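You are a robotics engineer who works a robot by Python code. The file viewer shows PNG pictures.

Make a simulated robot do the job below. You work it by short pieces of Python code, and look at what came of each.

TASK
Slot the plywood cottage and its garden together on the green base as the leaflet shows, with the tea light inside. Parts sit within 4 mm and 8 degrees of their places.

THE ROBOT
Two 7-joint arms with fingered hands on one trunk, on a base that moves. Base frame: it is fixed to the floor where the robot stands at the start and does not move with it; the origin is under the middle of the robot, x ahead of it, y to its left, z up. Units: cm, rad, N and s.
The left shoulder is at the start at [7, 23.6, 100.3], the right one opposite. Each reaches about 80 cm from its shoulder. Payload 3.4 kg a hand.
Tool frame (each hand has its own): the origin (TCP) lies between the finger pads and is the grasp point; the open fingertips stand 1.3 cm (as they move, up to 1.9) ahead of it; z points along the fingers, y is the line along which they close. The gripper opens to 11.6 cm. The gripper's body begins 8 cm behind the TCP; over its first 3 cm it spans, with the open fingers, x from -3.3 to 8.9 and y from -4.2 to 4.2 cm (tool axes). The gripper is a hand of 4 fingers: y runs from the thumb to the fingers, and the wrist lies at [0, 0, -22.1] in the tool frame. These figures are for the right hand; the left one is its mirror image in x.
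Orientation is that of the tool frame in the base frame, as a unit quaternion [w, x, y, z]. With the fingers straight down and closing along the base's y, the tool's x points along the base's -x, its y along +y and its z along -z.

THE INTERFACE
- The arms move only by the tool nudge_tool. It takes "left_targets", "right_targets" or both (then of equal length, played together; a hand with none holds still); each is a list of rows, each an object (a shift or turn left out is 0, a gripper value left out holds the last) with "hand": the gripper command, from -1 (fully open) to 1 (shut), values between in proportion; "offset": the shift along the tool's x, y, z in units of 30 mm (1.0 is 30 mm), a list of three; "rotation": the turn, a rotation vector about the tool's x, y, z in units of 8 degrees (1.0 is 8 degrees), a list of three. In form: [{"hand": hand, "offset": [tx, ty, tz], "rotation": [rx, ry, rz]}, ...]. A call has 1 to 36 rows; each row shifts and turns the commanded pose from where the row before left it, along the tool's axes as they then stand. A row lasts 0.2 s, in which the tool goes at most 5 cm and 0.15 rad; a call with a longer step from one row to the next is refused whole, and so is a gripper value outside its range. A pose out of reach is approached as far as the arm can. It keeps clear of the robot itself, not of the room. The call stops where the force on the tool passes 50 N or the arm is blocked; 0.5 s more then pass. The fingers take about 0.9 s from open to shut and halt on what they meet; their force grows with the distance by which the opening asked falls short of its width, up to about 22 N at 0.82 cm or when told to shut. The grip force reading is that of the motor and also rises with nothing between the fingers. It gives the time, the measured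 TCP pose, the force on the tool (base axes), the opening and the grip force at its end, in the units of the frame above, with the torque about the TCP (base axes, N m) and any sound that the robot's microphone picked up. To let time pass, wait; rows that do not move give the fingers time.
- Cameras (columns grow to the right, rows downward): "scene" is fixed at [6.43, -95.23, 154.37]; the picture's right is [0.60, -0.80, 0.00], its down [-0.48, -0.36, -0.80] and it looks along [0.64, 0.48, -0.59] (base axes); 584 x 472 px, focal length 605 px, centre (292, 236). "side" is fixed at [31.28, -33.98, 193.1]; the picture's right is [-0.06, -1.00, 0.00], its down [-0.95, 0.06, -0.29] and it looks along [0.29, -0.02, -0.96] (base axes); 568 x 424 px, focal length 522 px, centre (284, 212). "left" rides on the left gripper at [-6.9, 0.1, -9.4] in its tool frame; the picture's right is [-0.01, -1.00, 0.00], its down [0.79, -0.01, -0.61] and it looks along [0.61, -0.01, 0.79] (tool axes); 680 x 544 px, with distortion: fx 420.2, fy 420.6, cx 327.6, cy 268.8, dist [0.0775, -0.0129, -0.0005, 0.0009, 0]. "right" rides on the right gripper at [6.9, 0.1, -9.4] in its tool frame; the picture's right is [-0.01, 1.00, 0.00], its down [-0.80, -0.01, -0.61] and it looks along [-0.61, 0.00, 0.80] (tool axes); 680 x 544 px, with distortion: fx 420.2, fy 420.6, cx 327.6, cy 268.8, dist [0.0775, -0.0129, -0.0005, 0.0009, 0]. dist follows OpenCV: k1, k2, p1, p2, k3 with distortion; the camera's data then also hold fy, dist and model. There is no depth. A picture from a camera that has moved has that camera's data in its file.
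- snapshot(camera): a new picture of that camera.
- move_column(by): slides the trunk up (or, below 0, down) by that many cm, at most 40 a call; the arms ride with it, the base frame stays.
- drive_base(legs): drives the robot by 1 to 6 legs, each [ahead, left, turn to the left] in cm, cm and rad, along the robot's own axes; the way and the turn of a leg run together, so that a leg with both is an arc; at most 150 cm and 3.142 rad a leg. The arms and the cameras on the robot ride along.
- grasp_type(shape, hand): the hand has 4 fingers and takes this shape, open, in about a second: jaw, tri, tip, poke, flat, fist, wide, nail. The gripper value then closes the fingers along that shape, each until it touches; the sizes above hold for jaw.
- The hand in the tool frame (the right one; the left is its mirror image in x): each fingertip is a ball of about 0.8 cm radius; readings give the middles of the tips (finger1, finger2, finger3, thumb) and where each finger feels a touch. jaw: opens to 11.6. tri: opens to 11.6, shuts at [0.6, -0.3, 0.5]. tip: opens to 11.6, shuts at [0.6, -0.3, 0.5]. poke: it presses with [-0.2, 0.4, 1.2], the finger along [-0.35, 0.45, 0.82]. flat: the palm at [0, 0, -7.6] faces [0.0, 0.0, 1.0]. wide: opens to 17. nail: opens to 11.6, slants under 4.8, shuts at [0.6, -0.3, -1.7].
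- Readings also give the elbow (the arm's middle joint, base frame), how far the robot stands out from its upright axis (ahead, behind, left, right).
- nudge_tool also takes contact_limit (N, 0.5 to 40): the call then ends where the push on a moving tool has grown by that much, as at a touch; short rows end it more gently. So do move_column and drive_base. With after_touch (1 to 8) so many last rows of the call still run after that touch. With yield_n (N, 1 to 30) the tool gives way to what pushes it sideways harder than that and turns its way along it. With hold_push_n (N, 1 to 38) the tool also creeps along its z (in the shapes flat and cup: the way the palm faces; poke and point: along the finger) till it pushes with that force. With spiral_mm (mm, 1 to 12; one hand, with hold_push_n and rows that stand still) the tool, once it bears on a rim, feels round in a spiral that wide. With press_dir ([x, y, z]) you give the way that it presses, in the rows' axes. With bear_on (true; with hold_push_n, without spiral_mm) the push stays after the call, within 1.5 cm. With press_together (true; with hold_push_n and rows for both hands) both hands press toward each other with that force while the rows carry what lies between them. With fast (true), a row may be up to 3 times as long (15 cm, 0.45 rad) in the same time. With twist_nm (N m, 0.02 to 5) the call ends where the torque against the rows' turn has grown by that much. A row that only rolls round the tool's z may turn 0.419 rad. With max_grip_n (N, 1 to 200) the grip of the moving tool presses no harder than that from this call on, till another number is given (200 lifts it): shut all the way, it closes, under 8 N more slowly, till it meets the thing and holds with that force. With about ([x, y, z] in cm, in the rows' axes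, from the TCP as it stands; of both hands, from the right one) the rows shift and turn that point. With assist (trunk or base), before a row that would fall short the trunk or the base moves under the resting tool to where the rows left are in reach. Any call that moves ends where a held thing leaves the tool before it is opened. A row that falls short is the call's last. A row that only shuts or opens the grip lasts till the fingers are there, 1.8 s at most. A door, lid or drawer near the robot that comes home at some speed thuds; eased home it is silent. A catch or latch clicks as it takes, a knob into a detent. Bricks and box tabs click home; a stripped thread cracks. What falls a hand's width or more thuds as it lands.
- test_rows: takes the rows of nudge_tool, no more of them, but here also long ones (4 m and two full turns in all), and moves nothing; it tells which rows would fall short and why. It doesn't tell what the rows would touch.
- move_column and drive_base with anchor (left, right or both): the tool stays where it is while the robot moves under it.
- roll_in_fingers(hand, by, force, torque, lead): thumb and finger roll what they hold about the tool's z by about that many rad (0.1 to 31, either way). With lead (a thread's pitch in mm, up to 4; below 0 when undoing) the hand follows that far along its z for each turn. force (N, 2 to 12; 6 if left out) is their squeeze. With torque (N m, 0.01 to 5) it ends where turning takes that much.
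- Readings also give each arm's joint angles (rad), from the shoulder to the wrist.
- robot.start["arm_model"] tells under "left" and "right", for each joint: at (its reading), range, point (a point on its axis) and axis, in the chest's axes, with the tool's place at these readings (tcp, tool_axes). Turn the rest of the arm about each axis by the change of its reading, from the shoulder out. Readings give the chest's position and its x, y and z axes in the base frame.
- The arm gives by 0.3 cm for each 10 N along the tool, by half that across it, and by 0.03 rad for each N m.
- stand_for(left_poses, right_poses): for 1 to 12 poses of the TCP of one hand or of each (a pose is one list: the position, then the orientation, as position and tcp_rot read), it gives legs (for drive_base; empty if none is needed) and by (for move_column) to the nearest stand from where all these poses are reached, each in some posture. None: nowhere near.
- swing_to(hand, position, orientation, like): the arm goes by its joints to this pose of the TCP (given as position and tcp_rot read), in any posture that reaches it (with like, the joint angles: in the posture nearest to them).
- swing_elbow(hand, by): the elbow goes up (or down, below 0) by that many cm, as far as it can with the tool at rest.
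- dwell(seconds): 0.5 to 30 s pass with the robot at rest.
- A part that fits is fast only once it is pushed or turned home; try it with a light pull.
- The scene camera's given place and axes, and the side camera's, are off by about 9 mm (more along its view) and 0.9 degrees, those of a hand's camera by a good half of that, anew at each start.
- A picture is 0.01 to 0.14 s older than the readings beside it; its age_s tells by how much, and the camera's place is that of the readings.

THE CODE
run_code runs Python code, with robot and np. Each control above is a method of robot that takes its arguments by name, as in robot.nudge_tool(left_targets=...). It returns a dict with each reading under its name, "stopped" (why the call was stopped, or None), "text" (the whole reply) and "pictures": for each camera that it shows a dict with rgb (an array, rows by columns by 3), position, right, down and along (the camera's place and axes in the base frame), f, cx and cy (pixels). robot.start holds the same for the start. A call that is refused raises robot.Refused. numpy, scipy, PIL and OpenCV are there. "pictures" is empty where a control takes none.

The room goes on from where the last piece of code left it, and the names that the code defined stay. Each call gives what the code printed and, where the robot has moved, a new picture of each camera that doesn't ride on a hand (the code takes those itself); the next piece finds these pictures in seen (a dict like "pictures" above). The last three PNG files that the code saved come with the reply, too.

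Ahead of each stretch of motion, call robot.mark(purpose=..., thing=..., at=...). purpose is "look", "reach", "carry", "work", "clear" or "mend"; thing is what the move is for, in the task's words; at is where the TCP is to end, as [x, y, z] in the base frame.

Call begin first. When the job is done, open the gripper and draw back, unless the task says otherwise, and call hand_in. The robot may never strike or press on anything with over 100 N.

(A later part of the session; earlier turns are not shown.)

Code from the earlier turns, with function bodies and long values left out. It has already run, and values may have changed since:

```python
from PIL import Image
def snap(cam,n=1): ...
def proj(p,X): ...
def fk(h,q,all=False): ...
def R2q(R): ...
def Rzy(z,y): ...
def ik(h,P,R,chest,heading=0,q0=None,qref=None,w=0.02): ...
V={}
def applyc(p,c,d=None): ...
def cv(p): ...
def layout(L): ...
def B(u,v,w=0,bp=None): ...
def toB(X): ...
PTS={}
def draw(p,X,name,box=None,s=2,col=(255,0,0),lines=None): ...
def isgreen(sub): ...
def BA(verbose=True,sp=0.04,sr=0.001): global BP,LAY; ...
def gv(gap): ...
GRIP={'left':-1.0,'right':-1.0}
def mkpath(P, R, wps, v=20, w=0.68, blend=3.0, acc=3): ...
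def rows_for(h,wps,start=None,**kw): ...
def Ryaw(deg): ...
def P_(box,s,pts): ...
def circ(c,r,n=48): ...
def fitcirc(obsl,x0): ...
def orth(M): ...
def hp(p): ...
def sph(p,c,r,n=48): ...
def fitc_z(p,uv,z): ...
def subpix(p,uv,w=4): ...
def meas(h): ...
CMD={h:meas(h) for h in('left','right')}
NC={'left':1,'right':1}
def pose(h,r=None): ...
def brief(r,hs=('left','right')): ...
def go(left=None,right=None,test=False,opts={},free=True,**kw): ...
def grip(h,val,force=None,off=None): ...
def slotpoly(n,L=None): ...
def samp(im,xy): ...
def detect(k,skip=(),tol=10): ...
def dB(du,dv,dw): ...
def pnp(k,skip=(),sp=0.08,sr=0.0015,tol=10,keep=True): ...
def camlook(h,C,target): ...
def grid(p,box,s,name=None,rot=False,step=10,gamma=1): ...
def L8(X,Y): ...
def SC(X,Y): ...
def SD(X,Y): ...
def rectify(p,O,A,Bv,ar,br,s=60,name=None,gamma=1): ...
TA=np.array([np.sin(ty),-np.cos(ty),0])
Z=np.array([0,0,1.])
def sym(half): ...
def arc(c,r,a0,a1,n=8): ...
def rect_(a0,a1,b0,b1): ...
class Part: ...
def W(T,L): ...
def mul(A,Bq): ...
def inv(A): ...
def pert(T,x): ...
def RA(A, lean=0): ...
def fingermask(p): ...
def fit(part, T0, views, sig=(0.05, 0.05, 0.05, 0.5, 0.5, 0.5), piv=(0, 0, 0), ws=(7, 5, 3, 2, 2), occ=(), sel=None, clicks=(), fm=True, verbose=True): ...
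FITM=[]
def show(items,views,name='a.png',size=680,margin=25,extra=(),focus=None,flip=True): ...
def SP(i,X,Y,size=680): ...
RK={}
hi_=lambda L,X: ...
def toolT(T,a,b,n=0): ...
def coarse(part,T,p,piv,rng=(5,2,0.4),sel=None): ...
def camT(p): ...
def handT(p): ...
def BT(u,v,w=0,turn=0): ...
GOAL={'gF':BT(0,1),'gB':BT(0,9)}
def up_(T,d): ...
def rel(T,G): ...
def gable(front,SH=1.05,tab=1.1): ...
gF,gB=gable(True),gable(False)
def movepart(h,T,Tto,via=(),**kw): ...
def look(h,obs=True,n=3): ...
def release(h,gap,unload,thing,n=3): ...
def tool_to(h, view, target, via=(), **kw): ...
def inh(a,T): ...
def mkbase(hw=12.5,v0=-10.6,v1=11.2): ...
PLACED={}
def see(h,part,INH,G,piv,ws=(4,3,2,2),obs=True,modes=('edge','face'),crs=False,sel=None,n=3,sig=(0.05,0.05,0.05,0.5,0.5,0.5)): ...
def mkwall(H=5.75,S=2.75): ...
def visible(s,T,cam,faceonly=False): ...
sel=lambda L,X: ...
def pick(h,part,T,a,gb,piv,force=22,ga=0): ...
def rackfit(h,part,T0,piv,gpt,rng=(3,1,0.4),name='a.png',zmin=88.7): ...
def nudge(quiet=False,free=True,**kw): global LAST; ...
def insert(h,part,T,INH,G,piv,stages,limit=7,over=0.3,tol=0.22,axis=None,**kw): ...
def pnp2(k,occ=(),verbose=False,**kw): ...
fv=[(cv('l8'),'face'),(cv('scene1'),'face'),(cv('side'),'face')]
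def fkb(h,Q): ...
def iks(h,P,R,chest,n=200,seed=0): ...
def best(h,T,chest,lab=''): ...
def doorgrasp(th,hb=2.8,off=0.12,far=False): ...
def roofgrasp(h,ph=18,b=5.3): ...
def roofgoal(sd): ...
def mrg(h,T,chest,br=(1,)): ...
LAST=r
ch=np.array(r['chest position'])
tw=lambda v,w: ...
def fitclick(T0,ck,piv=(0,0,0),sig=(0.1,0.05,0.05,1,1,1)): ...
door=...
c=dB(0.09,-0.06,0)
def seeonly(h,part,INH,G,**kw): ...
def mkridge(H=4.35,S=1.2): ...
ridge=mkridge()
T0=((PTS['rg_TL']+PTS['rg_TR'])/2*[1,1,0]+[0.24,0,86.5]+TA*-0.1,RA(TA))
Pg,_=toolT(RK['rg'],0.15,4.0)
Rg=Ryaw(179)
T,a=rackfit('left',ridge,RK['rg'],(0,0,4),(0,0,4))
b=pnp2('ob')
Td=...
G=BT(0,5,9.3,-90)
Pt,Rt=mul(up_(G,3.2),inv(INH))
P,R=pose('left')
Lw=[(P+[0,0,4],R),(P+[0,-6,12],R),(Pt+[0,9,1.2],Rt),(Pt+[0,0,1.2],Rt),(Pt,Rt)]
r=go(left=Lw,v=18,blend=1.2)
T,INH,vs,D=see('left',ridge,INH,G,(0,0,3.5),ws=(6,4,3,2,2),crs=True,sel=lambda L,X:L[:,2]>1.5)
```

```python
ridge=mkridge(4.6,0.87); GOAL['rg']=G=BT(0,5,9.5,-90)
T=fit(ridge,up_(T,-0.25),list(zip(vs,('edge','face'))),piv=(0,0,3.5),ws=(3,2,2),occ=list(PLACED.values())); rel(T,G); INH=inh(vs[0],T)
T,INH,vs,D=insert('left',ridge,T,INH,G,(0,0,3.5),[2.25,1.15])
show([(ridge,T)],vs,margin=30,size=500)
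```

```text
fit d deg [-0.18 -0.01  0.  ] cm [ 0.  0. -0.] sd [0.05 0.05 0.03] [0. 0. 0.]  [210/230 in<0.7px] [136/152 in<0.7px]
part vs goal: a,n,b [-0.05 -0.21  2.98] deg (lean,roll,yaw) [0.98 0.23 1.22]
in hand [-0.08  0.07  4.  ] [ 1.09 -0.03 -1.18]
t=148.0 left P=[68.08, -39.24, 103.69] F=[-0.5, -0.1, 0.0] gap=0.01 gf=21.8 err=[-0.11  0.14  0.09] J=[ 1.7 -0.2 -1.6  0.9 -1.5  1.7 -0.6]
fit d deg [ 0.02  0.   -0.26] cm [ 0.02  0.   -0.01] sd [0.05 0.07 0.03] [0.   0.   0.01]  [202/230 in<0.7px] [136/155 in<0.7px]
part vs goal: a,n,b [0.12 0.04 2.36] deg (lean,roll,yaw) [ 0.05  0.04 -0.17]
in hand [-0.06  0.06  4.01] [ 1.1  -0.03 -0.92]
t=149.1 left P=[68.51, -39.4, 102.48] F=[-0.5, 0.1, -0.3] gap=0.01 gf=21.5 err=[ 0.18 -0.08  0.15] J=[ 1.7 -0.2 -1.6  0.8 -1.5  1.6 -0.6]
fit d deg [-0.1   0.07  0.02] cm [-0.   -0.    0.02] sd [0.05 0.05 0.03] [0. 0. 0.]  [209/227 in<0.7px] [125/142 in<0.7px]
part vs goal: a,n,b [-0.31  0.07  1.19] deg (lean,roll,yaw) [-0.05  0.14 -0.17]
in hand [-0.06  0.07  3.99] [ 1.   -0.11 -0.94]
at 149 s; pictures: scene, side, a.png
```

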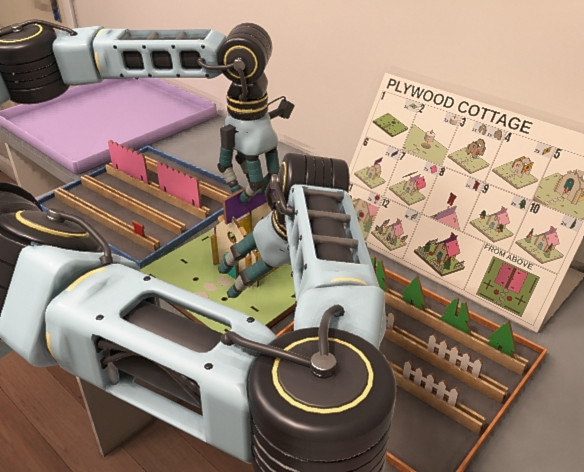

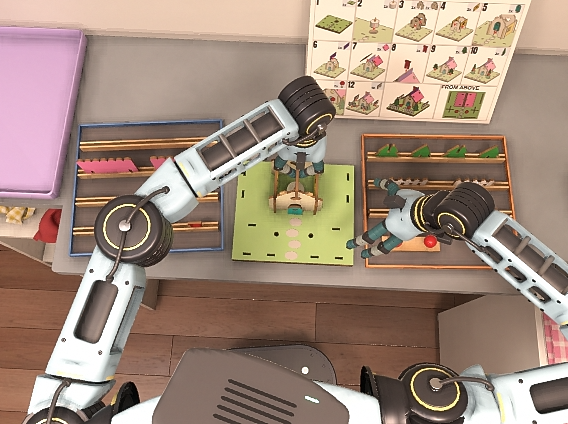

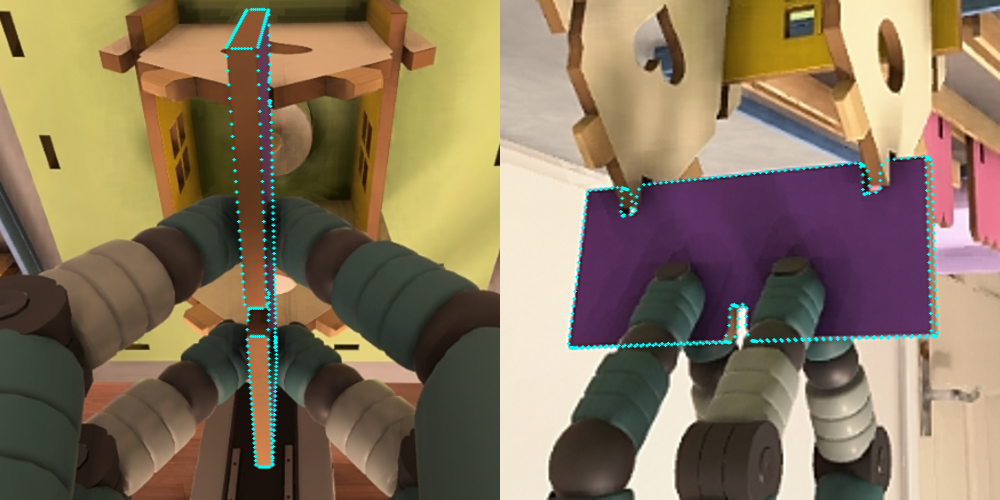

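```python
def soft(T,G,ax=Z,db=0.12):
    e=T[0]-G[0]; e=e-ax*(e@ax); L=G[1].T@e; keep=np.sign(L)*np.minimum(np.abs(L)*0.5,db); return (G[0]+G[1]@keep,G[1])
def insert(h,part,T,INH,G,piv,stages,limit=7,over=0.3,tol=0.22,axis=None,**kw):
    ax=Z if axis is None else np.array(axis)
    for i,s in enumerate(list(stages)+[-over]):
        G2=soft(T,G,ax); mv=lambda d:(G2[0]+ax*d,G2[1]); cur=(T[0]-G[0])@ax; last=i==len(stages)
        r=movepart(h,T,mv(s),via=[mv(max(cur-0.12 if (i or last) else cur-0.4,s+0.05))],v=1.8 if last else 2.5,acc=1,blend=0.1,opts=dict(contact_limit=limit if last else 4))
        T,INH,vs,D=see(h,part,INH,G,piv,**kw); lat=(T[0]-G[0])-ax*((T[0]-G[0])@ax)
        if r['stopped'] or (i==len(stages)-1 and np.abs(lat).max()>tol+0.1) or np.abs(lat).max()>0.4: break
    return T,INH,vs,D
T,INH,vs,D=insert('left',ridge,T,INH,G,(0,0,3.5),[])
show([(ridge,T)],vs,margin=30,size=500)
```

```text
t=151.0 left P=[68.42, -39.34, 101.32] F=[-0.4, -0.2, 1.4] gap=0.01 gf=22.1 err=[ 0.07 -0.08  0.4 ] J=[ 1.6 -0.2 -1.6  0.8 -1.5  1.6 -0.6]
STOPPED stopped in row 5 (left hand): the force on the tool changed by as much as was asked; the commanded pose now lies on the row's line, as far along as the tool got
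fit d deg [ 0.03  0.33 -0.05] cm [-0.01  0.    0.01] sd [0.05 0.05 0.03] [0.   0.   0.01]  [202/220 in<0.7px] [102/129 in<0.7px]
part vs goal: a,n,b [0.01 0.07 0.06] deg (lean,roll,yaw) [-0.18  0.07 -0.05]
in hand [-0.09  0.07  3.98] [ 1.03 -0.44 -0.89]
at 151 s; pictures: scene, side, a.png
```

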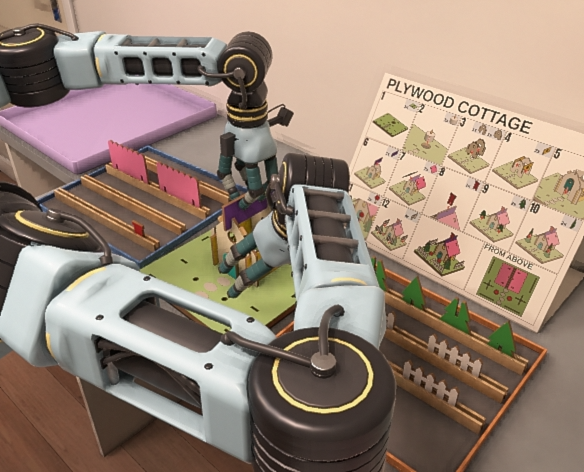

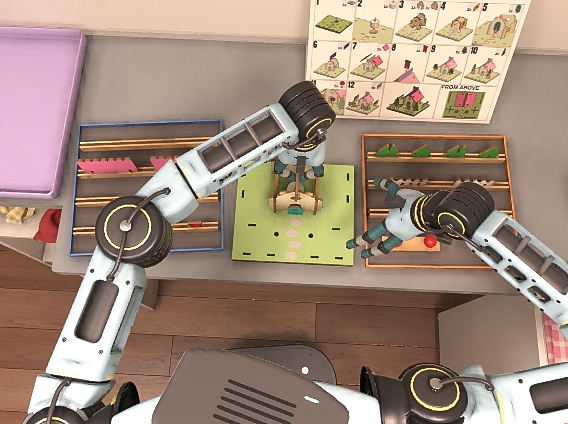

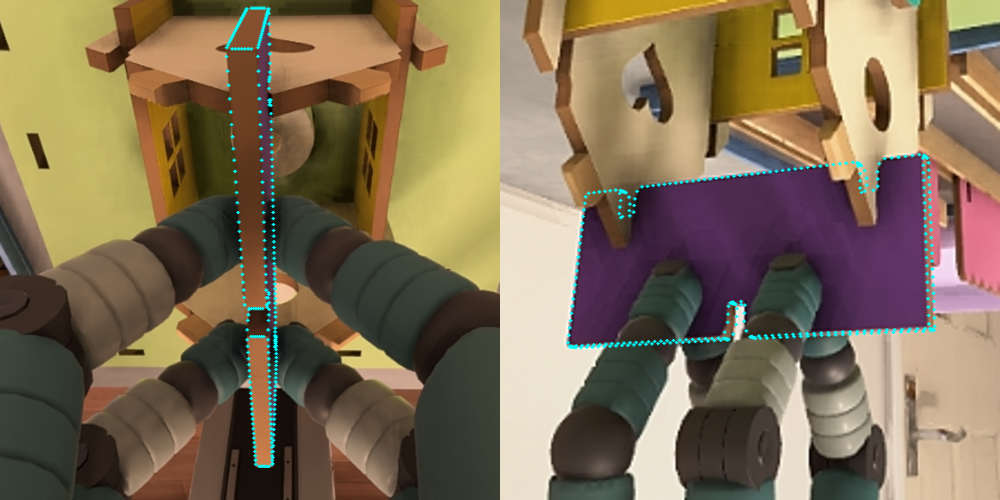

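```python
PLACED['rg']=(ridge,up_(GOAL['rg'],0.05))
def lst(h,T,chest,lab,f=lambda Q:Q[:,0]>-9,n=5):
    Q,mg,el=iks(h,T[0],T[1],chest,n=400); k=(mg>0.02)&f(Q); Q,mg,el=Q[k],mg[k],el[k]; o=np.argsort(Q[:,2]); print(lab,len(o))
    for j in (o[np.linspace(0,len(o)-1,n).astype(int)] if len(o) else []): print('   %.2f'%mg[j],np.round(Q[j],1),np.round(el[j]))
nf=lambda Q:(Q[:,5]>0)&(Q[:,4]<0.5)
for dz in(0,-10,-18):
    lst('left',mul(RK['r1'],roofgrasp('left')),ch+[0,0,dz],'L pick dz%d'%dz,nf,3); lst('right',mul(RK['r2'],roofgrasp('right')),ch+[0,0,dz],'R pick dz%d'%dz,nf,3)
    lst('left',mul(roofgoal(-1),roofgrasp('left')),ch+[0,0,dz],'L place',nf,3); lst('right',mul(roofgoal(1),roofgrasp('right')),ch+[0,0,dz],'R place',nf,3)
lst('left',mul(RK['r1'],roofgrasp('left')),ch,'L pick flipped',lambda Q:Q[:,5]<0)
lst('right',mul(RK['r2'],roofgrasp('right')),ch,'R pick flipped',lambda Q:Q[:,5]<0)
```

```text
L pick dz0 0
R pick dz0 1
   0.03 [ 1.4 -0.4 -2.1  1.1 -2.8  1.4  0.5] [ 49. -41. 114.]
   0.03 [ 1.4 -0.4 -2.1  1.1 -2.8  1.4  0.5] [ 49. -41. 114.]
   0.03 [ 1.4 -0.4 -2.1  1.1 -2.8  1.4  0.5] [ 49. -41. 114.]
L place 75
   0.18 [ 1.8  0.3 -2.4  1.3  0.4  0.8 -0.5] [ 52.   1. 123.]
   0.90 [ 1.1  0.5 -1.4  1.3 -0.9  0.9  0.3] [ 49.   5. 110.]
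   0.48 [ 0.6  0.1 -0.4  1.3 -1.8  1.5  0.4] [43. -5. 99.]
R place 71
   0.07 [ 1.9  0.9 -2.5  1.6  0.2  0.8 -0.5] [ 44. -73. 124.]
   0.91 [ 1.   1.1 -1.2  1.6 -0.7  0.9  0.1] [ 39. -75. 112.]
   0.58 [ 0.4  0.6 -0.2  1.6 -1.5  1.4  0.4] [ 36. -67. 100.]
L pick dz-10 0
R pick dz-10 14
   0.03 [ 1.8 -0.4 -2.2  1.3 -2.5  1.4  0.5] [ 50. -41. 114.]
   0.10 [ 1.7 -0.3 -2.   1.3 -2.6  1.4  0.4] [ 51. -42. 111.]
   0.07 [ 1.5 -0.2 -1.9  1.3 -2.8  1.5  0.3] [ 51. -43. 108.]
L place 48
   0.12 [ 2.   0.3 -2.4  1.5  0.5  0.8 -0.4] [ 50.   1. 120.]
   0.85 [ 1.6  0.6 -1.7  1.5 -0.5  0.8  0.3] [ 50.   6. 110.]
   0.85 [ 1.1  0.5 -1.   1.5 -1.2  1.1  0.6] [48.  4. 99.]
R place 59
   0.04 [ 2.2  1.  -2.5  1.7  0.1  0.8 -0.2] [ 40. -74. 118.]
   0.79 [ 1.4  1.2 -1.5  1.7 -0.6  1.   0.3] [ 39. -77. 108.]
   0.21 [-0.9  2.2  0.6  1.7  0.1  0.8 -0.2] [ 40. -74. 118.]
L pick dz-18 0
R pick dz-18 20
   0.04 [ 2.1 -0.4 -2.1  1.4 -2.2  1.3  0.5] [ 48. -41. 113.]
   0.15 [ 1.9 -0.3 -1.9  1.4 -2.5  1.4  0.4] [ 50. -43. 109.]
   0.05 [ 1.6 -0.2 -1.7  1.4 -2.8  1.6  0.1] [ 52. -45. 102.]
L place 39
   0.18 [ 2.2  0.3 -2.4  1.5  0.4  0.9 -0.1] [ 48.   2. 116.]
   0.75 [ 1.8  0.5 -1.8  1.5 -0.3  0.9  0.3] [ 50.   6. 108.]
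   0.93 [ 1.4  0.5 -1.2  1.5 -0.9  1.   0.6] [50.  6. 99.]
R place 39
   0.02 [ 2.4  1.  -2.5  1.7  0.   0.9 -0. ] [ 38. -74. 113.]
   0.74 [ 1.9  1.2 -1.8  1.7 -0.5  1.   0.3] [ 38. -77. 105.]
   0.37 [-0.7  2.2  0.6  1.7  0.1  0.9 -0. ] [ 38. -74. 114.]
L pick flipped 46
   0.03 [ 1.7  1.  -2.5  2.  -0.5 -1.  -2.4] [ 41.  17. 120.]
   0.31 [ 1.2  1.2 -1.9  2.  -0.5 -0.8 -2.7] [ 37.  19. 115.]
   0.15 [ 0.8  1.2 -1.5  2.  -0.5 -0.8 -2.9] [ 34.  19. 112.]
   0.12 [ 0.   1.  -0.5  2.  -0.3 -0.6  2.9] [ 29.  16. 104.]
   0.48 [-0.1  0.8 -0.3  2.  -0.2 -0.6  2.5] [ 26.  13. 100.]
R pick flipped 34
   0.02 [ 1.4 -0.4 -2.2  1.1  0.3 -1.4 -2.6] [ 49. -40. 114.]
   0.07 [ 1.3 -0.3 -2.1  1.1  0.2 -1.4 -2.7] [ 49. -41. 113.]
   0.07 [ 1.1 -0.2 -1.7  1.1 -0.1 -1.4 -2.9] [ 48. -43. 107.]
   0.05 [ 0.6 -0.3 -1.1  1.1 -0.8 -1.2  3. ] [ 40. -42. 100.]
   0.04 [ 0.5 -0.4 -1.   1.1 -1.  -1.1  2.9] [ 38. -41.  99.]
at 151 s; pictures: none, as the robot has not moved
```

```python
def ikn(h,T,like,chest=None):
    chest=np.array(LAST['chest position']) if chest is None else chest
    q,e,el=ik(h,T[0],T[1],chest,-0.003,np.array(like,float),w=0.03); return q,e
def sim(h,q0,q1,pts=(),n=9):
    chest=np.array(LAST['chest position'])
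    for s in np.linspace(0,1,n):
        T,R,ps=fk(h,q0+(q1-q0)*s,True); X=[T+chest+R@np.array(p) for p in pts]
        print('  %.2f TCP'%s,np.round(T+chest),'z',np.round(R[:,2],1),'wrist',np.round(ps[5]+chest),'lowest',np.round(min(X,key=lambda x:x[2])) if X else '')
handpts=[(x,y,0.5) for x in(-2,2) for y in(-8,8)]+[(-9,0,-9)]
RG=roofgrasp('left',18,5.3); Tg=mul(RK['r1'],RG); pre=(Tg[0]-Tg[1][:,2]*5+[0,0,8],Tg[1])
P,R=pose('left'); qa,e=ikn('left',(P+[0,0,6],R),LAST['left_joint angles']); print(qa,e)
qb,e=ikn('left',pre,[1.2,1.2,-1.9,2.0,-0.5,-0.8,-2.6]); print(qb,e); sim('left',qa,qb,handpts)
qg,e=ikn('left',Tg,qb); print('grasp',qg,e)
ql,e=ikn('left',up_(Tg,12),qb); print('lift',ql,e)
Gp=roofgoal(-1); hov=mul((Gp[0]-Gp[1][:,1]*9+[0,0,3],Gp[1]),RG); qc,e=ikn('left',hov,[1.2,0.6,-1.5,1.4,-0.8,0.9,0.3]); print('hover',qc,e,hov[0]); sim('left',ql,qc,[W(inv(RG),(a_,0,b_)) for a_ in(-7,7) for b_ in(0,8.5)]+[(-9,0,-9)])
```

```text
[ 1.75 -0.27 -1.52  0.75 -1.46  1.72 -0.66] 0.00017198709701361916
[ 1.42  1.49 -1.9   2.36 -0.22 -0.86 -2.98] 0.0015747979476625506
  0.00 TCP [ 68. -39. 107.] z [-0.  0. -1.] wrist [ 68. -40. 130.] lowest [ 69. -47. 107.]
  0.12 TCP [ 71. -40. 106.] z [ 0.  -0.3 -1. ] wrist [ 71. -34. 127.] lowest [ 72. -32. 103.]
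  0.25 TCP [ 73. -40. 105.] z [ 0.  -0.6 -0.8] wrist [ 72. -27. 124.] lowest [ 76. -33. 101.]
  0.38 TCP [ 74. -38. 106.] z [ 0.1 -0.8 -0.6] wrist [ 72. -21. 120.] lowest [ 78. -33. 101.]
  0.50 TCP [ 76. -34. 107.] z [ 0.3 -0.9 -0.4] wrist [ 69. -15. 117.] lowest [ 81. -30. 102.]
  0.62 TCP [ 77. -27. 108.] z [ 0.5 -0.8 -0.3] wrist [ 66.  -9. 113.] lowest [ 82. -23. 102.]
  0.75 TCP [ 77. -19. 107.] z [ 0.7 -0.7 -0.2] wrist [ 61.  -5. 111.] lowest [ 82. -14. 102.]
  0.88 TCP [ 76. -10. 105.] z [ 0.9 -0.4 -0.2] wrist [ 55.  -1. 109.] lowest [ 78.  -3. 101.]
  1.00 TCP [ 70.   0. 101.] z [ 1.  -0.  -0.3] wrist [ 49.   0. 108.] lowest [70.  8. 99.]
grasp [ 1.24  1.2  -1.93  1.98 -0.48 -0.85 -2.69] 0.00042593982643911063
lift [ 1.83  1.35 -2.2   2.22 -0.05 -0.82 -2.98] 0.0014907625711421265
hover [ 1.33  0.7  -1.4   1.47 -0.75  1.    0.33] 3.9052070684700014e-05 [ 69.54 -28.51 104.89]
  0.00 TCP [ 75.   0. 104.] z [ 1.  -0.  -0.3] wrist [ 54.   0. 111.] lowest [75.  7. 98.]
  0.12 TCP [ 78.  -5. 106.] z [ 0.9 -0.2 -0.3] wrist [ 57.  -0. 111.] lowest [78. -1. 98.]
  0.25 TCP [ 79. -11. 107.] z [ 0.9 -0.4 -0.2] wrist [ 59.  -1. 112.] lowest [79. -9. 99.]
  0.38 TCP [ 78. -16. 108.] z [ 0.7 -0.6 -0.2] wrist [ 62.  -2. 113.] lowest [ 77. -17.  99.]
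  0.50 TCP [ 77. -20. 108.] z [ 0.6 -0.8 -0.2] wrist [ 64.  -3. 113.] lowest [ 74. -23. 101.]
  0.62 TCP [ 76. -24. 108.] z [ 0.4 -0.9 -0.3] wrist [ 66.  -5. 114.] lowest [ 75. -21. 101.]
  0.75 TCP [ 74. -26. 107.] z [ 0.2 -0.9 -0.3] wrist [ 68.  -6. 115.] lowest [ 71. -24. 101.]
  0.88 TCP [ 72. -28. 106.] z [ 0.1 -0.9 -0.4] wrist [ 70.  -8. 115.] lowest [ 66. -25. 101.]
  1.00 TCP [ 70. -28. 105.] z [-0.1 -0.9 -0.5] wrist [ 72.  -9. 115.] lowest [ 71. -16. 101.]
at 151 s; pictures: none, as the robot has not moved
```

```python
mid=(np.array([70,-12,109.]),Ryaw(120)); qa,e=ikn('left',mid,[1.7,0.7,-1.8,1.6,-1.4,1.5,0]); print(qa,e)
pre=(Tg[0]-Tg[1][:,2]*4+[0,0,7],Tg[1])
qb,e=ikn('left',pre,[0,0.8,-0.3,2.2,-0.2,-0.6,2.4]); print(qb,e); sim('left',qa,qb,handpts)
qg,e=ikn('left',Tg,qb); print('grasp',qg,e,fk('left',qg,True)[2][3]+ch)
ql,e=ikn('left',up_(Tg,12),qb); print('lift',ql,e,fk('left',ql,True)[2][3]+ch)
hov=mul((Gp[0]-Gp[1][:,1]*10+[0,0,2],Gp[1]),RG); qc,e=ikn('left',hov,[1.0,0.6,-1.1,1.4,-1.1,1.1,0.4]); print('hover',qc,e,hov[0]); sim('left',ql,qc,[W(inv(RG),(a_,0,b_)) for a_ in(-7,7) for b_ in(0,8.5)]+[(-9,0,-9)])
```

```text
[ 1.89  0.65 -1.68  1.49 -1.33  1.67 -0.2 ] 0.00015771702304498664
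[-0.23  0.91 -0.08  2.3  -0.01 -0.77  2.48] 0.00021796276404289393
  0.00 TCP [ 70. -12. 109.] z [ 0. -0. -1.] wrist [ 70. -12. 131.] lowest [ 64.  -6. 108.]
  0.12 TCP [ 67. -23. 106.] z [-0.1 -0.5 -0.9] wrist [ 69. -13. 126.] lowest [ 62. -17. 103.]
  0.25 TCP [ 65. -30. 108.] z [-0.1 -0.8 -0.6] wrist [ 67. -12. 121.] lowest [ 58. -28. 105.]
  0.38 TCP [ 65. -33. 113.] z [-0.  -1.  -0.2] wrist [ 65. -11. 117.] lowest [ 63. -22. 106.]
  0.50 TCP [ 68. -30. 117.] z [ 0.2 -1.   0.1] wrist [ 63.  -9. 114.] lowest [ 60. -24. 110.]
  0.62 TCP [ 73. -24. 117.] z [ 0.6 -0.8  0.3] wrist [ 60.  -7. 111.] lowest [ 73. -27. 110.]
  0.75 TCP [ 75. -16. 114.] z [ 0.8 -0.5  0.2] wrist [ 57.  -4. 109.] lowest [ 76. -19. 106.]
  0.88 TCP [ 75.  -7. 107.] z [ 1.  -0.3 -0. ] wrist [ 54.  -2. 108.] lowest [ 74. -14. 102.]
  1.00 TCP [ 71.   0. 100.] z [ 1.  -0.  -0.3] wrist [ 50.   0. 107.] lowest [71. -8. 98.]
grasp [-0.11  0.71 -0.24  1.98 -0.17 -0.56  2.45] 0.00024199315054236218 [25.72 11.69 98.79]
lift [ 0.04  0.92 -0.17  2.22  0.15 -0.86  2.39] 0.00023159465598836636 [ 28.76  15.86 103.31]
hover [ 1.08  0.64 -1.03  1.46 -1.03  1.16  0.45] 3.0367614839346444e-05 [ 69.62 -27.81 104.6 ]
  0.00 TCP [ 75.   0. 104.] z [ 1.  -0.  -0.3] wrist [ 54.   0. 111.] lowest [75.  7. 98.]
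  0.12 TCP [ 78.  -3. 108.] z [ 1.  -0.1 -0.1] wrist [ 56.  -0. 110.] lowest [ 79.  -8. 101.]
  0.25 TCP [ 80.  -8. 112.] z [ 0.9 -0.3  0.1] wrist [ 59.  -1. 110.] lowest [ 81. -11. 104.]
  0.38 TCP [ 80. -13. 115.] z [ 0.8 -0.5  0.2] wrist [ 61.  -2. 110.] lowest [ 84. -13. 107.]
  0.50 TCP [ 78. -19. 117.] z [ 0.7 -0.7  0.3] wrist [ 63.  -3. 110.] lowest [ 77. -21. 109.]
  0.62 TCP [ 76. -24. 116.] z [ 0.5 -0.9  0.2] wrist [ 66.  -5. 111.] lowest [ 77. -24. 108.]
  0.75 TCP [ 74. -27. 113.] z [ 0.3 -1.   0.1] wrist [ 68.  -6. 112.] lowest [ 66. -20. 105.]
  0.88 TCP [ 71. -29. 109.] z [ 0.1 -1.  -0.2] wrist [ 70.  -7. 113.] lowest [ 68. -19. 102.]
  1.00 TCP [ 70. -28. 105.] z [-0.1 -0.9 -0.5] wrist [ 72.  -8. 115.] lowest [ 71. -16. 101.]
at 151 s; pictures: none, as the robot has not moved
```

```python
release('left',4.0,0.0,'ridge beam')
P,R=pose('left'); robot.mark(purpose="reach",thing="left roof panel",at=list(Tg[0]))
r=go(left=[(P+[0,0,5],R),(np.array([69,-9,108.]),Ryaw(120),-1.0)],v=20,blend=1.5)
def sync(r):
    global LAST
    LAST=r
    for h in('left','right'): CMD[h]=meas(h); NC[h]=1
    print('t=%.1f'%r['clock'],r['stopped'])
r=robot.grasp_type(shape='wide',hand='left'); LAST=r; GRIP['left']=-1.0; print(r['left_fingertips'],r['left_finger_gap'])
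r=robot.swing_to(hand='left',position=[float(x) for x in pre[0]],orientation=R2q(pre[1]),like=[float(x) for x in qb]); sync(r); print(r['left_position'],r['left_joint angles'],r['chest position'])
def mkroof(H=8.45):
    sc=[]
    for i in range(3,-1,-1): sc+=arc((1.6*i,H-0.8),0.8,0 if i==3 else 8,172 if i else 90,9 if i else 5)
    return Part([sym([(0,0),(5.6,0)]+sc)]+[rect_(s*4-0.29,s*4+0.29,1.65,3.25) for s in(-1,1)],t=0.5)
roof=mkroof()
V['g']=snap('left',4); a=cv('g'); sel=lambda L,X:X[:,2]>88.9
T=fit(roof,RK['r1'],[(a,'face')],piv=(0,0,5),sig=(0.02,0.003,0.005,0.3,0.2,0.2),ws=(10,6,3,2),sel=sel); print(W(T,(0,0,5.3)))
show([(roof,T)],[a],size=760,margin=60)
```

```text
t=156.2 left P=[69.05, -8.83, 107.84] F=[0.4, -0.7, -0.2] gap=11.46 gf=0.1 err=[ 0.04  0.12 -0.15] J=[ 1.7  0.8 -1.5  1.6 -1.5  1.8 -0.2]
[[-1.9, 9.11, -1.11], [1.94, 9.29, -1.29], [1.84, -8.8, -0.98], [-1.88, -9.16, -0.99]] 16.28
t=160.5 None
[71.38, 0.02, 99.89] [-0.208, 0.963, -0.119, 2.292, -0.028, -0.761, 2.555] [18.35, -29.24, 120.53]
fit d deg [-0.08  0.07  0.05] cm [-0.07 -0.05  0.07] sd [0.2  0.09 0.09] [0.01 0.01 0.02]  [137/138 in<0.7px]
[75.03 -0.05 91.87]
at 160 s; pictures: scene, side, a.png
```

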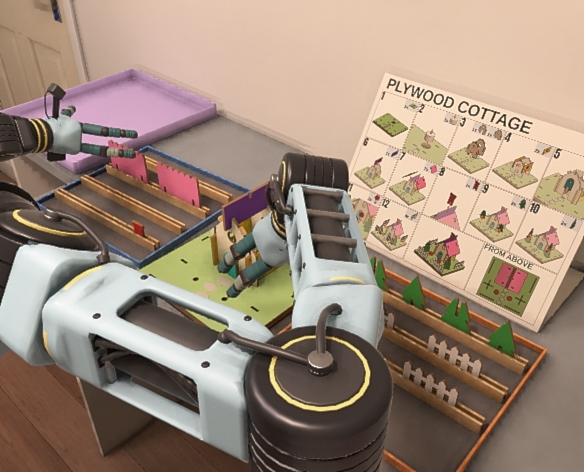

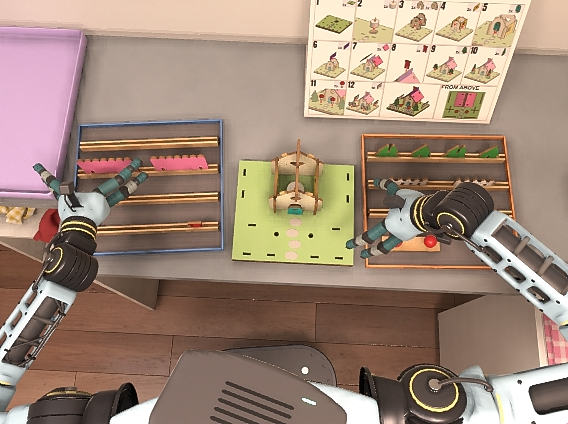

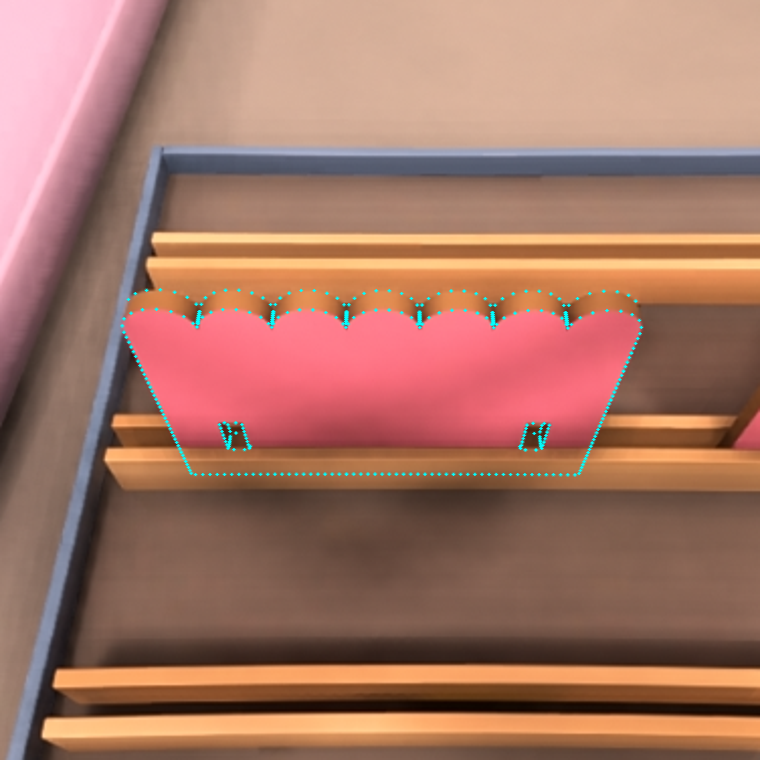

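```python
RK['r1']=T; Tg=mul(T,RG); gw=lambda g:float(1-2*g/17)
C=pose('left'); fix=lambda t:mul(mul(t,inv(handT(a))),C)
p1=fix((Tg[0]-Tg[1][:,2]*3.2+[0,0,0.3],Tg[1]))
go(left=[(p1[0],p1[1],gw(12.9))],test=True)
r=go(left=[(p1[0],p1[1],gw(12.9))],v=8); print(r['left_fingertips'],r['left_elbow'])
V['g']=snap('left',4); a=cv('g')
T=fit(roof,T,[(a,'face')],piv=(0,0,5),sig=(0.02,0.003,0.005,0.3,0.2,0.2),ws=(10,6,3,2),sel=sel); print(W(T,(0,0,5.3)))
H_=handT(a); print('tips in roof frame',[mul(inv(T),(W(H_,t),np.eye(3)))[0] for t in LAST['left_fingertips']])
show([(roof,T)],[a],size=700,margin=90)
```

```text
4 every row is in reach
left fingertips at the last pose, as now bent (base frame): [[71.5, 9.4, 95.3], [70.5, 9.3, 91.6], [70.2, -9.3, 91.6], [71.6, -9.1, 95.1]]
t=162.3 left P=[72.16, -0.04, 93.0] F=[0.0, 0.6, 1.3] gap=12.79 gf=0.1 err=[-0.02 -0.01  0.03] J=[-0.2  0.8 -0.2  2.1 -0.2 -0.6  2.6]
[[-1.94, 7.21, 0.11], [1.9, 7.19, 0.1], [1.88, -7.26, 0.05], [-1.87, -7.27, 0.09]] [23.43, 13.79, 100.78]
fit d deg [-0.02 -0.01 -0.05] cm [ 0.08  0.01 -0.03] sd [0.12 0.05 0.06] [0.   0.   0.01]  [128/134 in<0.7px]
[75.04 -0.13 91.84]
tips in roof frame [array([-7.3 , -2.37,  8.4 ]), array([-7.29, -3.58,  4.76]), array([ 7.16, -3.56,  4.75]), array([ 7.18, -2.35,  8.3 ])]
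at 162 s; pictures: scene, side, a.png
```

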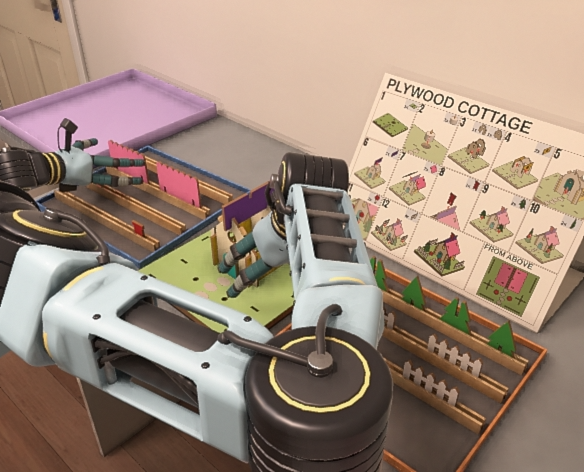

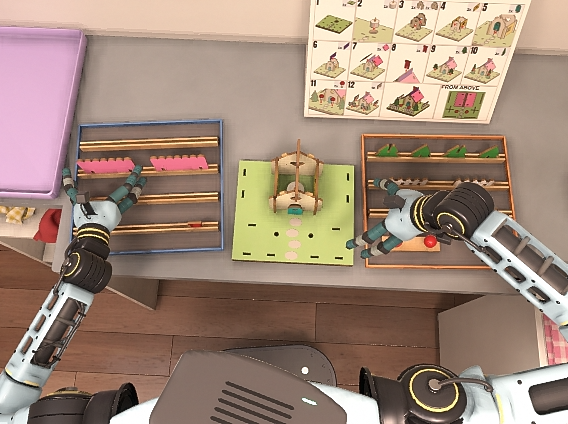

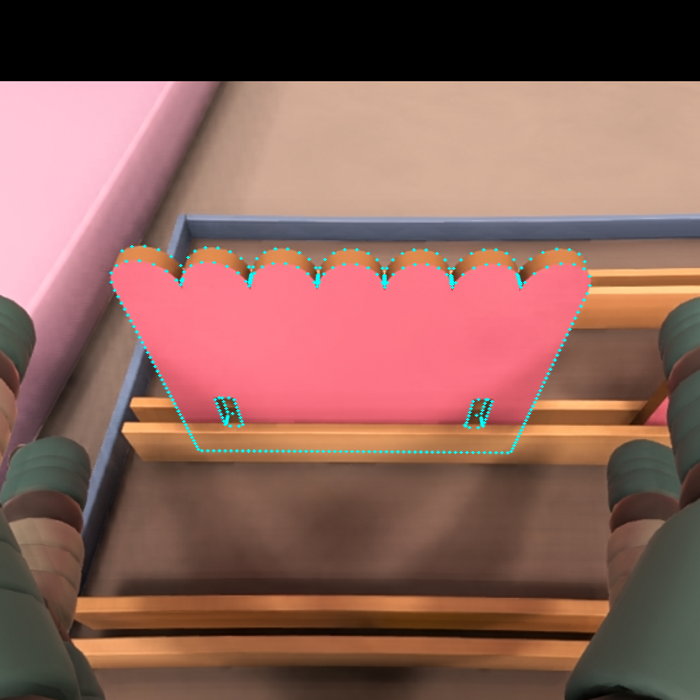

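```python
Tg=mul(T,(RG[0]+[0,0.08,-0.05],RG[1]))
r=tool_to('left',a,Tg,v=2.5,acc=1,opts=dict(contact_limit=4)); assert not r['stopped']
r=grip('left',gw(9.8),20); print(r['left_touch'])
V['g']=snap('left',4); a=cv('g')
T=fit(roof,T,[(a,'face')],piv=(0,0,5),sig=(0.03,0.005,0.005,0.3,0.2,0.2),ws=(8,5,3,2),sel=sel)
H_=handT(a); print('tips in roof frame',[mul(inv(T),(W(H_,t),np.eye(3)))[0] for t in LAST['left_fingertips']]); INH=mul(inv(H_),T)
show([(roof,T)],[a],size=700,margin=70)
```

```text
t=164.2 left P=[75.39, 0.05, 91.7] F=[-0.2, 0.4, 0.6] gap=12.78 gf=0.0 err=[0.01 0.14 0.11] J=[-0.1  0.7 -0.3  2.  -0.2 -0.6  2.5]
t=165.3 left P=[75.15, -0.14, 91.83] F=[-2.0, -1.0, 0.4] gap=10.73 gf=20.2 err=[-0.1  -0.03  0.1 ] J=[-0.1  0.7 -0.3  2.  -0.2 -0.6  2.5]
  tips [[-1.92, 6.39, 0.37], [1.89, 6.17, 0.61], [1.84, -6.06, 0.41], [-1.94, -6.15, 0.49]]
[[-1.88, 5.69, -0.66], [1.8, 5.69, 0.3], [1.8, -5.44, 0.34], [-1.91, -5.52, -0.72]]
fit d deg [2.17 0.11 0.1 ] cm [-0.02  0.14  0.09] sd [0.44 0.26 0.16] [0.02 0.03 0.04]  [20/116 in<0.7px]
tips in roof frame [array([-6.36,  1.09,  6.86]), array([-6.14,  0.02,  3.2 ]), array([ 6.09, -0.15,  3.3 ]), array([6.18, 1.22, 6.83])]
at 165 s; pictures: scene, side, a.png
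```

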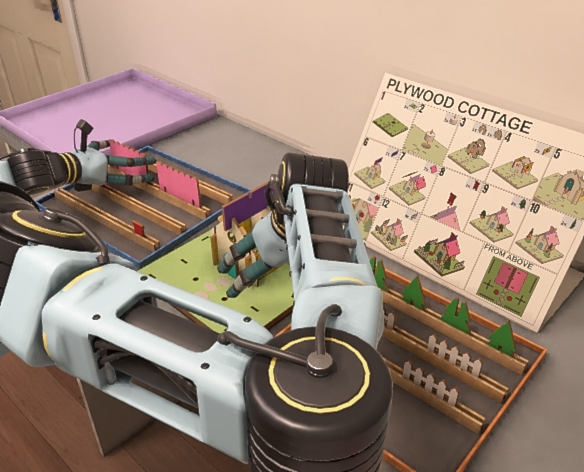

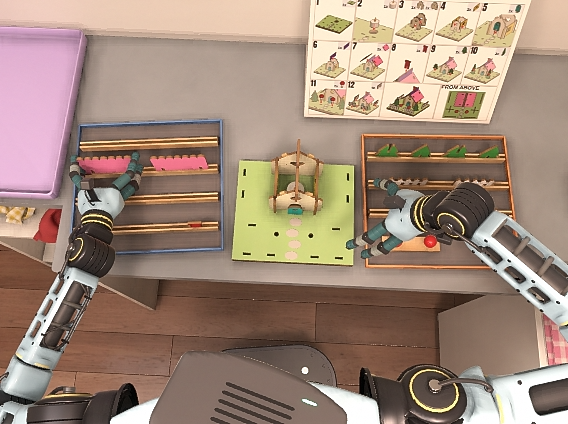

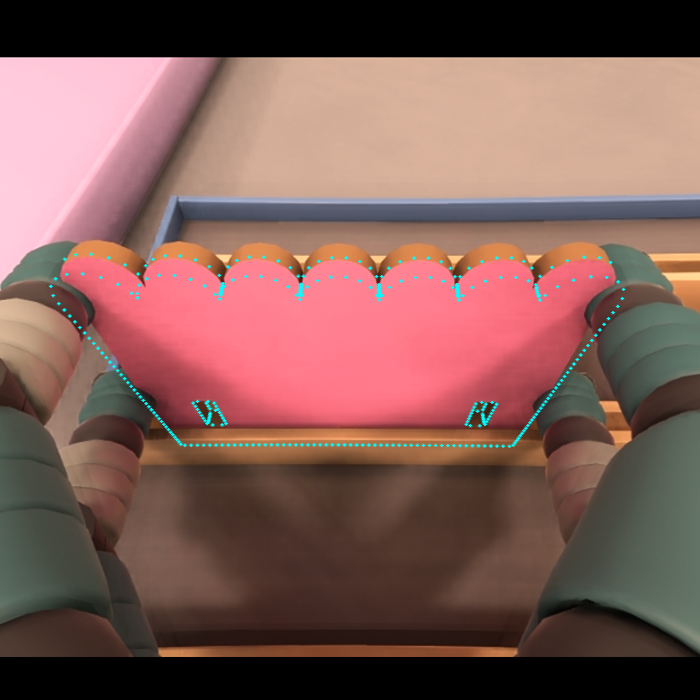

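```python
def multifit(part,T0,views,piv,leans,**kw):
    best=None
    for le in leans:
        Tp=pert((W(T0,piv),T0[1]),np.r_[np.radians(le),0,0,0,0,0]); Ti=(Tp[0]-Tp[1]@np.array(piv,float),Tp[1])
        Tn=fit(part,Ti,views,piv=piv,verbose=False,**kw); n=sum((np.abs(((proj(m[0],W(Tn,m[1]))-m[2])*m[3]).sum(1))<0.7).sum() for m in FITM if m and len(m[1]))
        if best is None or n>best[0]: best=(n,Tn,le)
    print('multifit inliers',best[0],'from lean',best[2]); return best[1]
T=multifit(roof,RK['r1'],[(a,'face')],(0,0,1.5),[0,-2,-4,-6,-8],sig=(0.05,0.005,0.01,0.3,0.3,0.3),ws=(8,5,3,2),sel=sel); rel(T,RK['r1'])
H_=handT(a); INH=mul(inv(H_),T); print('tips',[mul(inv(INH),(np.array(t),np.eye(3)))[0] for t in LAST['left_fingertips']])
P,R=pose('left'); robot.mark(purpose="carry",thing="left roof panel",at=list(mul(Gp,RG)[0]))
r=go(left=[(P+T[1][:,2]*2.5,R),(P+[0.2,0,11.5],R)],v=8,blend=0.8); print(r['left_touch'])
V['g']=snap('left',4); a=cv('g')
T=multifit(roof,mul(handT(a),INH),[(a,'face')],(0,0,3.3),[2,0,-2,-4,-7,-10],sig=(0.08,0.01,0.02,0.3,0.3,0.3),ws=(8,5,3,2)); INH=mul(inv(handT(a)),T)
print('tips',[mul(inv(INH),(np.array(t),np.eye(3)))[0] for t in LAST['left_fingertips']],'tilt',np.degrees(np.arccos(INH[1][2,1])))
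show([(roof,T)],[a],size=700,margin=50)
```

```text
multifit inliers 92 from lean -4
part vs goal: a,n,b [0.06 0.07 0.  ] deg (lean,roll,yaw) [-3.1  -0.07 -0.01]
tips [array([-6.35,  0.72,  7.03]), array([-6.14, -0.01,  3.28]), array([ 6.09, -0.17,  3.33]), array([6.19, 0.86, 6.97])]
t=168.0 left P=[75.63, -0.2, 103.26] F=[-0.2, 0.5, -0.2] gap=10.67 gf=19.9 err=[ 0.17 -0.06  0.02] J=[ 0.1  0.9 -0.2  2.2  0.1 -0.8  2.5]
[[-1.95, 5.68, -0.73], [1.8, 5.71, 0.35], [1.78, -5.45, 0.31], [-1.81, -5.52, -0.73]]
multifit inliers 173 from lean 0
tips [array([-6.33,  0.68,  7.03]), array([-6.12, -0.06,  3.29]), array([ 6.11, -0.19,  3.33]), array([6.21, 0.85, 6.96])] tilt 14.751663607819824
at 168 s; pictures: scene, side, a.png
```

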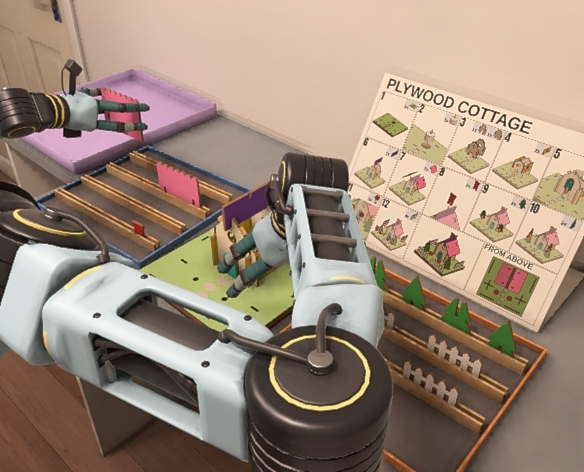

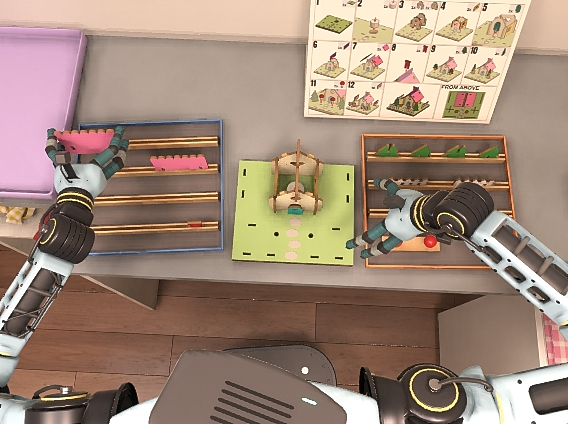

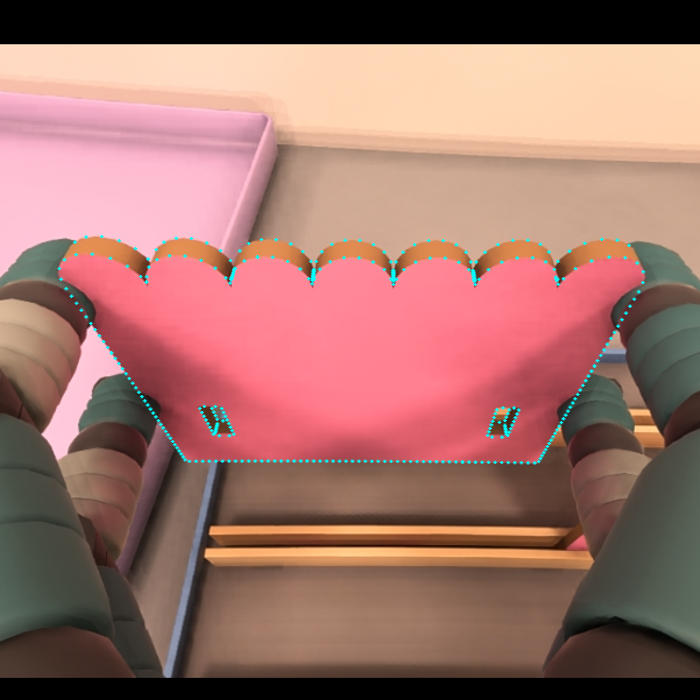

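```python
A_=rectify(a,W(T,(0,-0.25,0)),T[1][:,0],T[1][:,2],(2.5,6),(-0.5,4),140)
b=cv('ob'); b=cv('r40'); Tb=PLACED['gB'][1]; U=dB(1,0,-1)/2**.5; N=dB(1,0,1)/2**.5
B_=rectify(cv('r36'),B(0,9.24+(-0.06),11.78+1.35)+dB(-0.22,0,0),U,N,(1.5,5),(-2,2.5),140)
Tr=RK['gF']; Tr=fit(gF,up_(Tr,-0.15),[(cv('l8'),'face')],piv=(0,0,7),ws=(3,2,1.5),sel=hi_,fm=False,sig=(0.01,0.01,0.005,0.2,0.02,0.2))
C_=rectify(cv('l8'),W(Tr,(0,-0.24,11.74)),(Tr[1][:,0]-Z)/2**.5,(Tr[1][:,0]+Z)/2**.5,(1.5,5),(-2,2.5),140)
Image.fromarray(np.hstack([A_,B_,C_])).save('a.png')
ql=np.array(LAST['left_joint angles']); hov=mul((Gp[0]-Gp[1][:,1]*9+[0,0,1],Gp[1]),inv(INH)); qc,e=ikn('left',hov,[1.0,0.6,-1.1,1.4,-1.1,1.1,0.4]); print('hover',qc,e,hov[0]); sim('left',ql,qc,[W(INH,(a_,0,b_)) for a_ in(-7,7) for b_ in(0,8.5)]+[(-9,0,-9)],7)
```

```text
fit d deg [ 0.16  0.1  -0.19] cm [0.01 0.   0.04] sd [0.32 0.15 0.19] [0.01 0.02 0.02]  [206/216 in<0.7px]
hover [ 1.09  0.61 -1.07  1.44 -1.08  1.16  0.46] 4.0127005069759164e-05 [ 69.61 -28.37 103.08]
  0.00 TCP [ 76.  -0. 103.] z [ 1.  -0.  -0.3] wrist [ 54.   0. 110.] lowest [76.  7. 98.]
  0.17 TCP [ 79.  -5. 109.] z [ 1.  -0.2 -0. ] wrist [ 58.  -1. 110.] lowest [ 80. -10. 102.]
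  0.33 TCP [ 80. -12. 113.] z [ 0.9 -0.5  0.2] wrist [ 61.  -2. 109.] lowest [ 83. -13. 105.]
  0.50 TCP [ 78. -20. 115.] z [ 0.7 -0.7  0.2] wrist [ 64.  -4. 110.] lowest [ 77. -22. 108.]
  0.67 TCP [ 75. -26. 113.] z [ 0.4 -0.9  0.1] wrist [ 67.  -6. 111.] lowest [ 77. -25. 106.]
  0.83 TCP [ 72. -29. 109.] z [ 0.1 -1.  -0.2] wrist [ 69.  -8. 112.] lowest [ 67. -20. 102.]
  1.00 TCP [ 70. -28. 103.] z [-0.1 -0.9 -0.5] wrist [ 72.  -9. 114.] lowest [ 71. -16. 100.]
at 168 s; pictures: a.png
```

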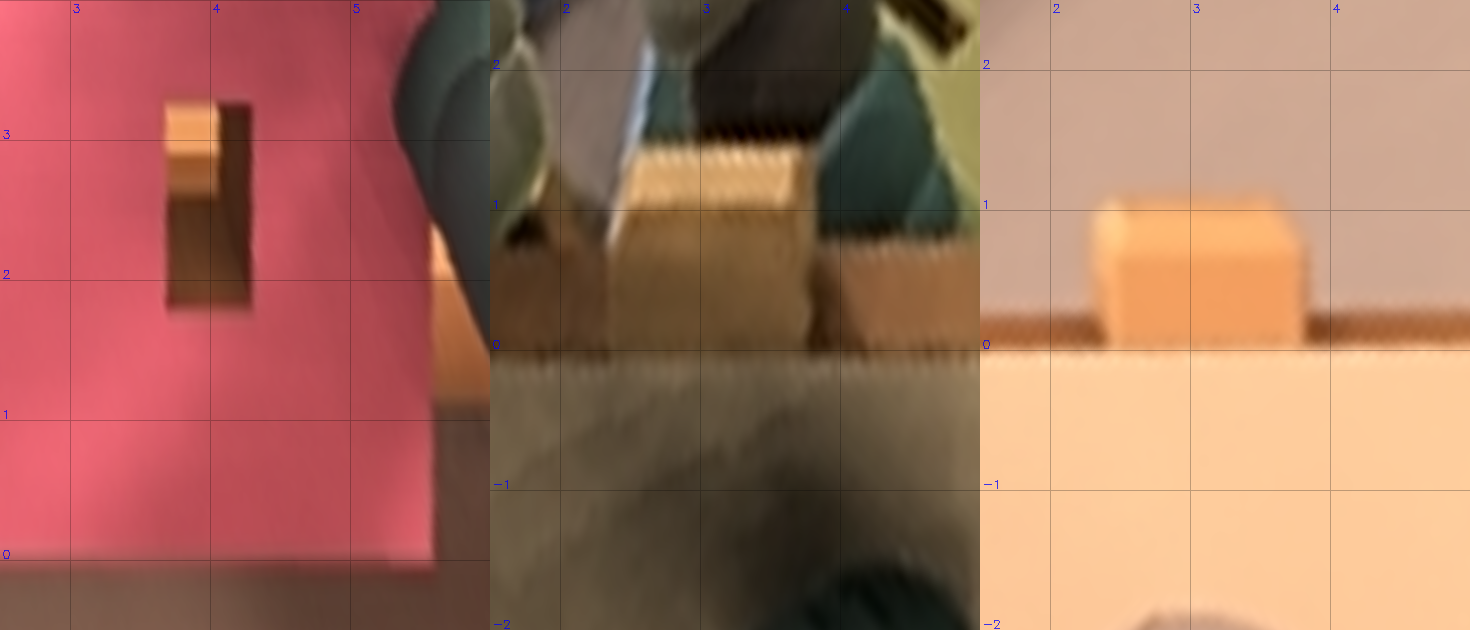

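```python
def mkroof(H=8.45):
    sc=[]
    for i in range(3,-1,-1): sc+=arc((1.6*i,H-0.8),0.8,0 if i==3 else 8,172 if i else 90,9 if i else 5)
    return Part([sym([(0,-0.04),(5.6,-0.04)]+sc)]+[rect_(s*4-0.31,s*4+0.31,1.77,3.27) for s in(-1,1)],t=0.5)
roof=mkroof()
def roofgoal(sd):
    U=dB(sd*1,0,-1)/2**.5; N=dB(-sd*1,0,-1)/2**.5; A=np.cross(N,U); O=B(0,5,11.78)+U*0.60-N*0.25; return (O,np.array([A,N,U]).T)
G=GOAL['rL']=roofgoal(-1); out=-G[1][:,1]
r=robot.swing_to(hand='left',position=[float(x) for x in hov[0]],orientation=R2q(hov[1]),like=[float(x) for x in qc]); sync(r); print(r['left_position'],r['left_joint angles'],r['left_touch'])
V['g']=snap('left',4); a=cv('g')
T=multifit(roof,mul(handT(a),INH),[(a,'face')],(0,0,3.3),[0,-3],sig=(0.08,0.01,0.02,0.3,0.3,0.3),ws=(6,4,3,2)); INH=mul(inv(handT(a)),T); print('tilt',np.degrees(np.arccos(INH[1][2,1])))
a=pnp2('g',[(roof,T)],verbose=True); T=mul(handT(a),INH); rel(T,G)
show([(roof,T),PLACED['gF'],PLACED['gB']],[a],size=760,margin=150)
```

```text
Traceback (most recent call last):
  File "code84", line 10, in <module>
    r=robot.swing_to(hand='left',position=[float(x) for x in hov[0]],orientation=R2q(hov[1]),like=[float(x) for x in qc]); sync(r); print(r['left_position'],r['left_joint angles'],r['left_touch'])
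Refused: it found no way there; nothing moved
at 168 s; pictures: scene, side
```

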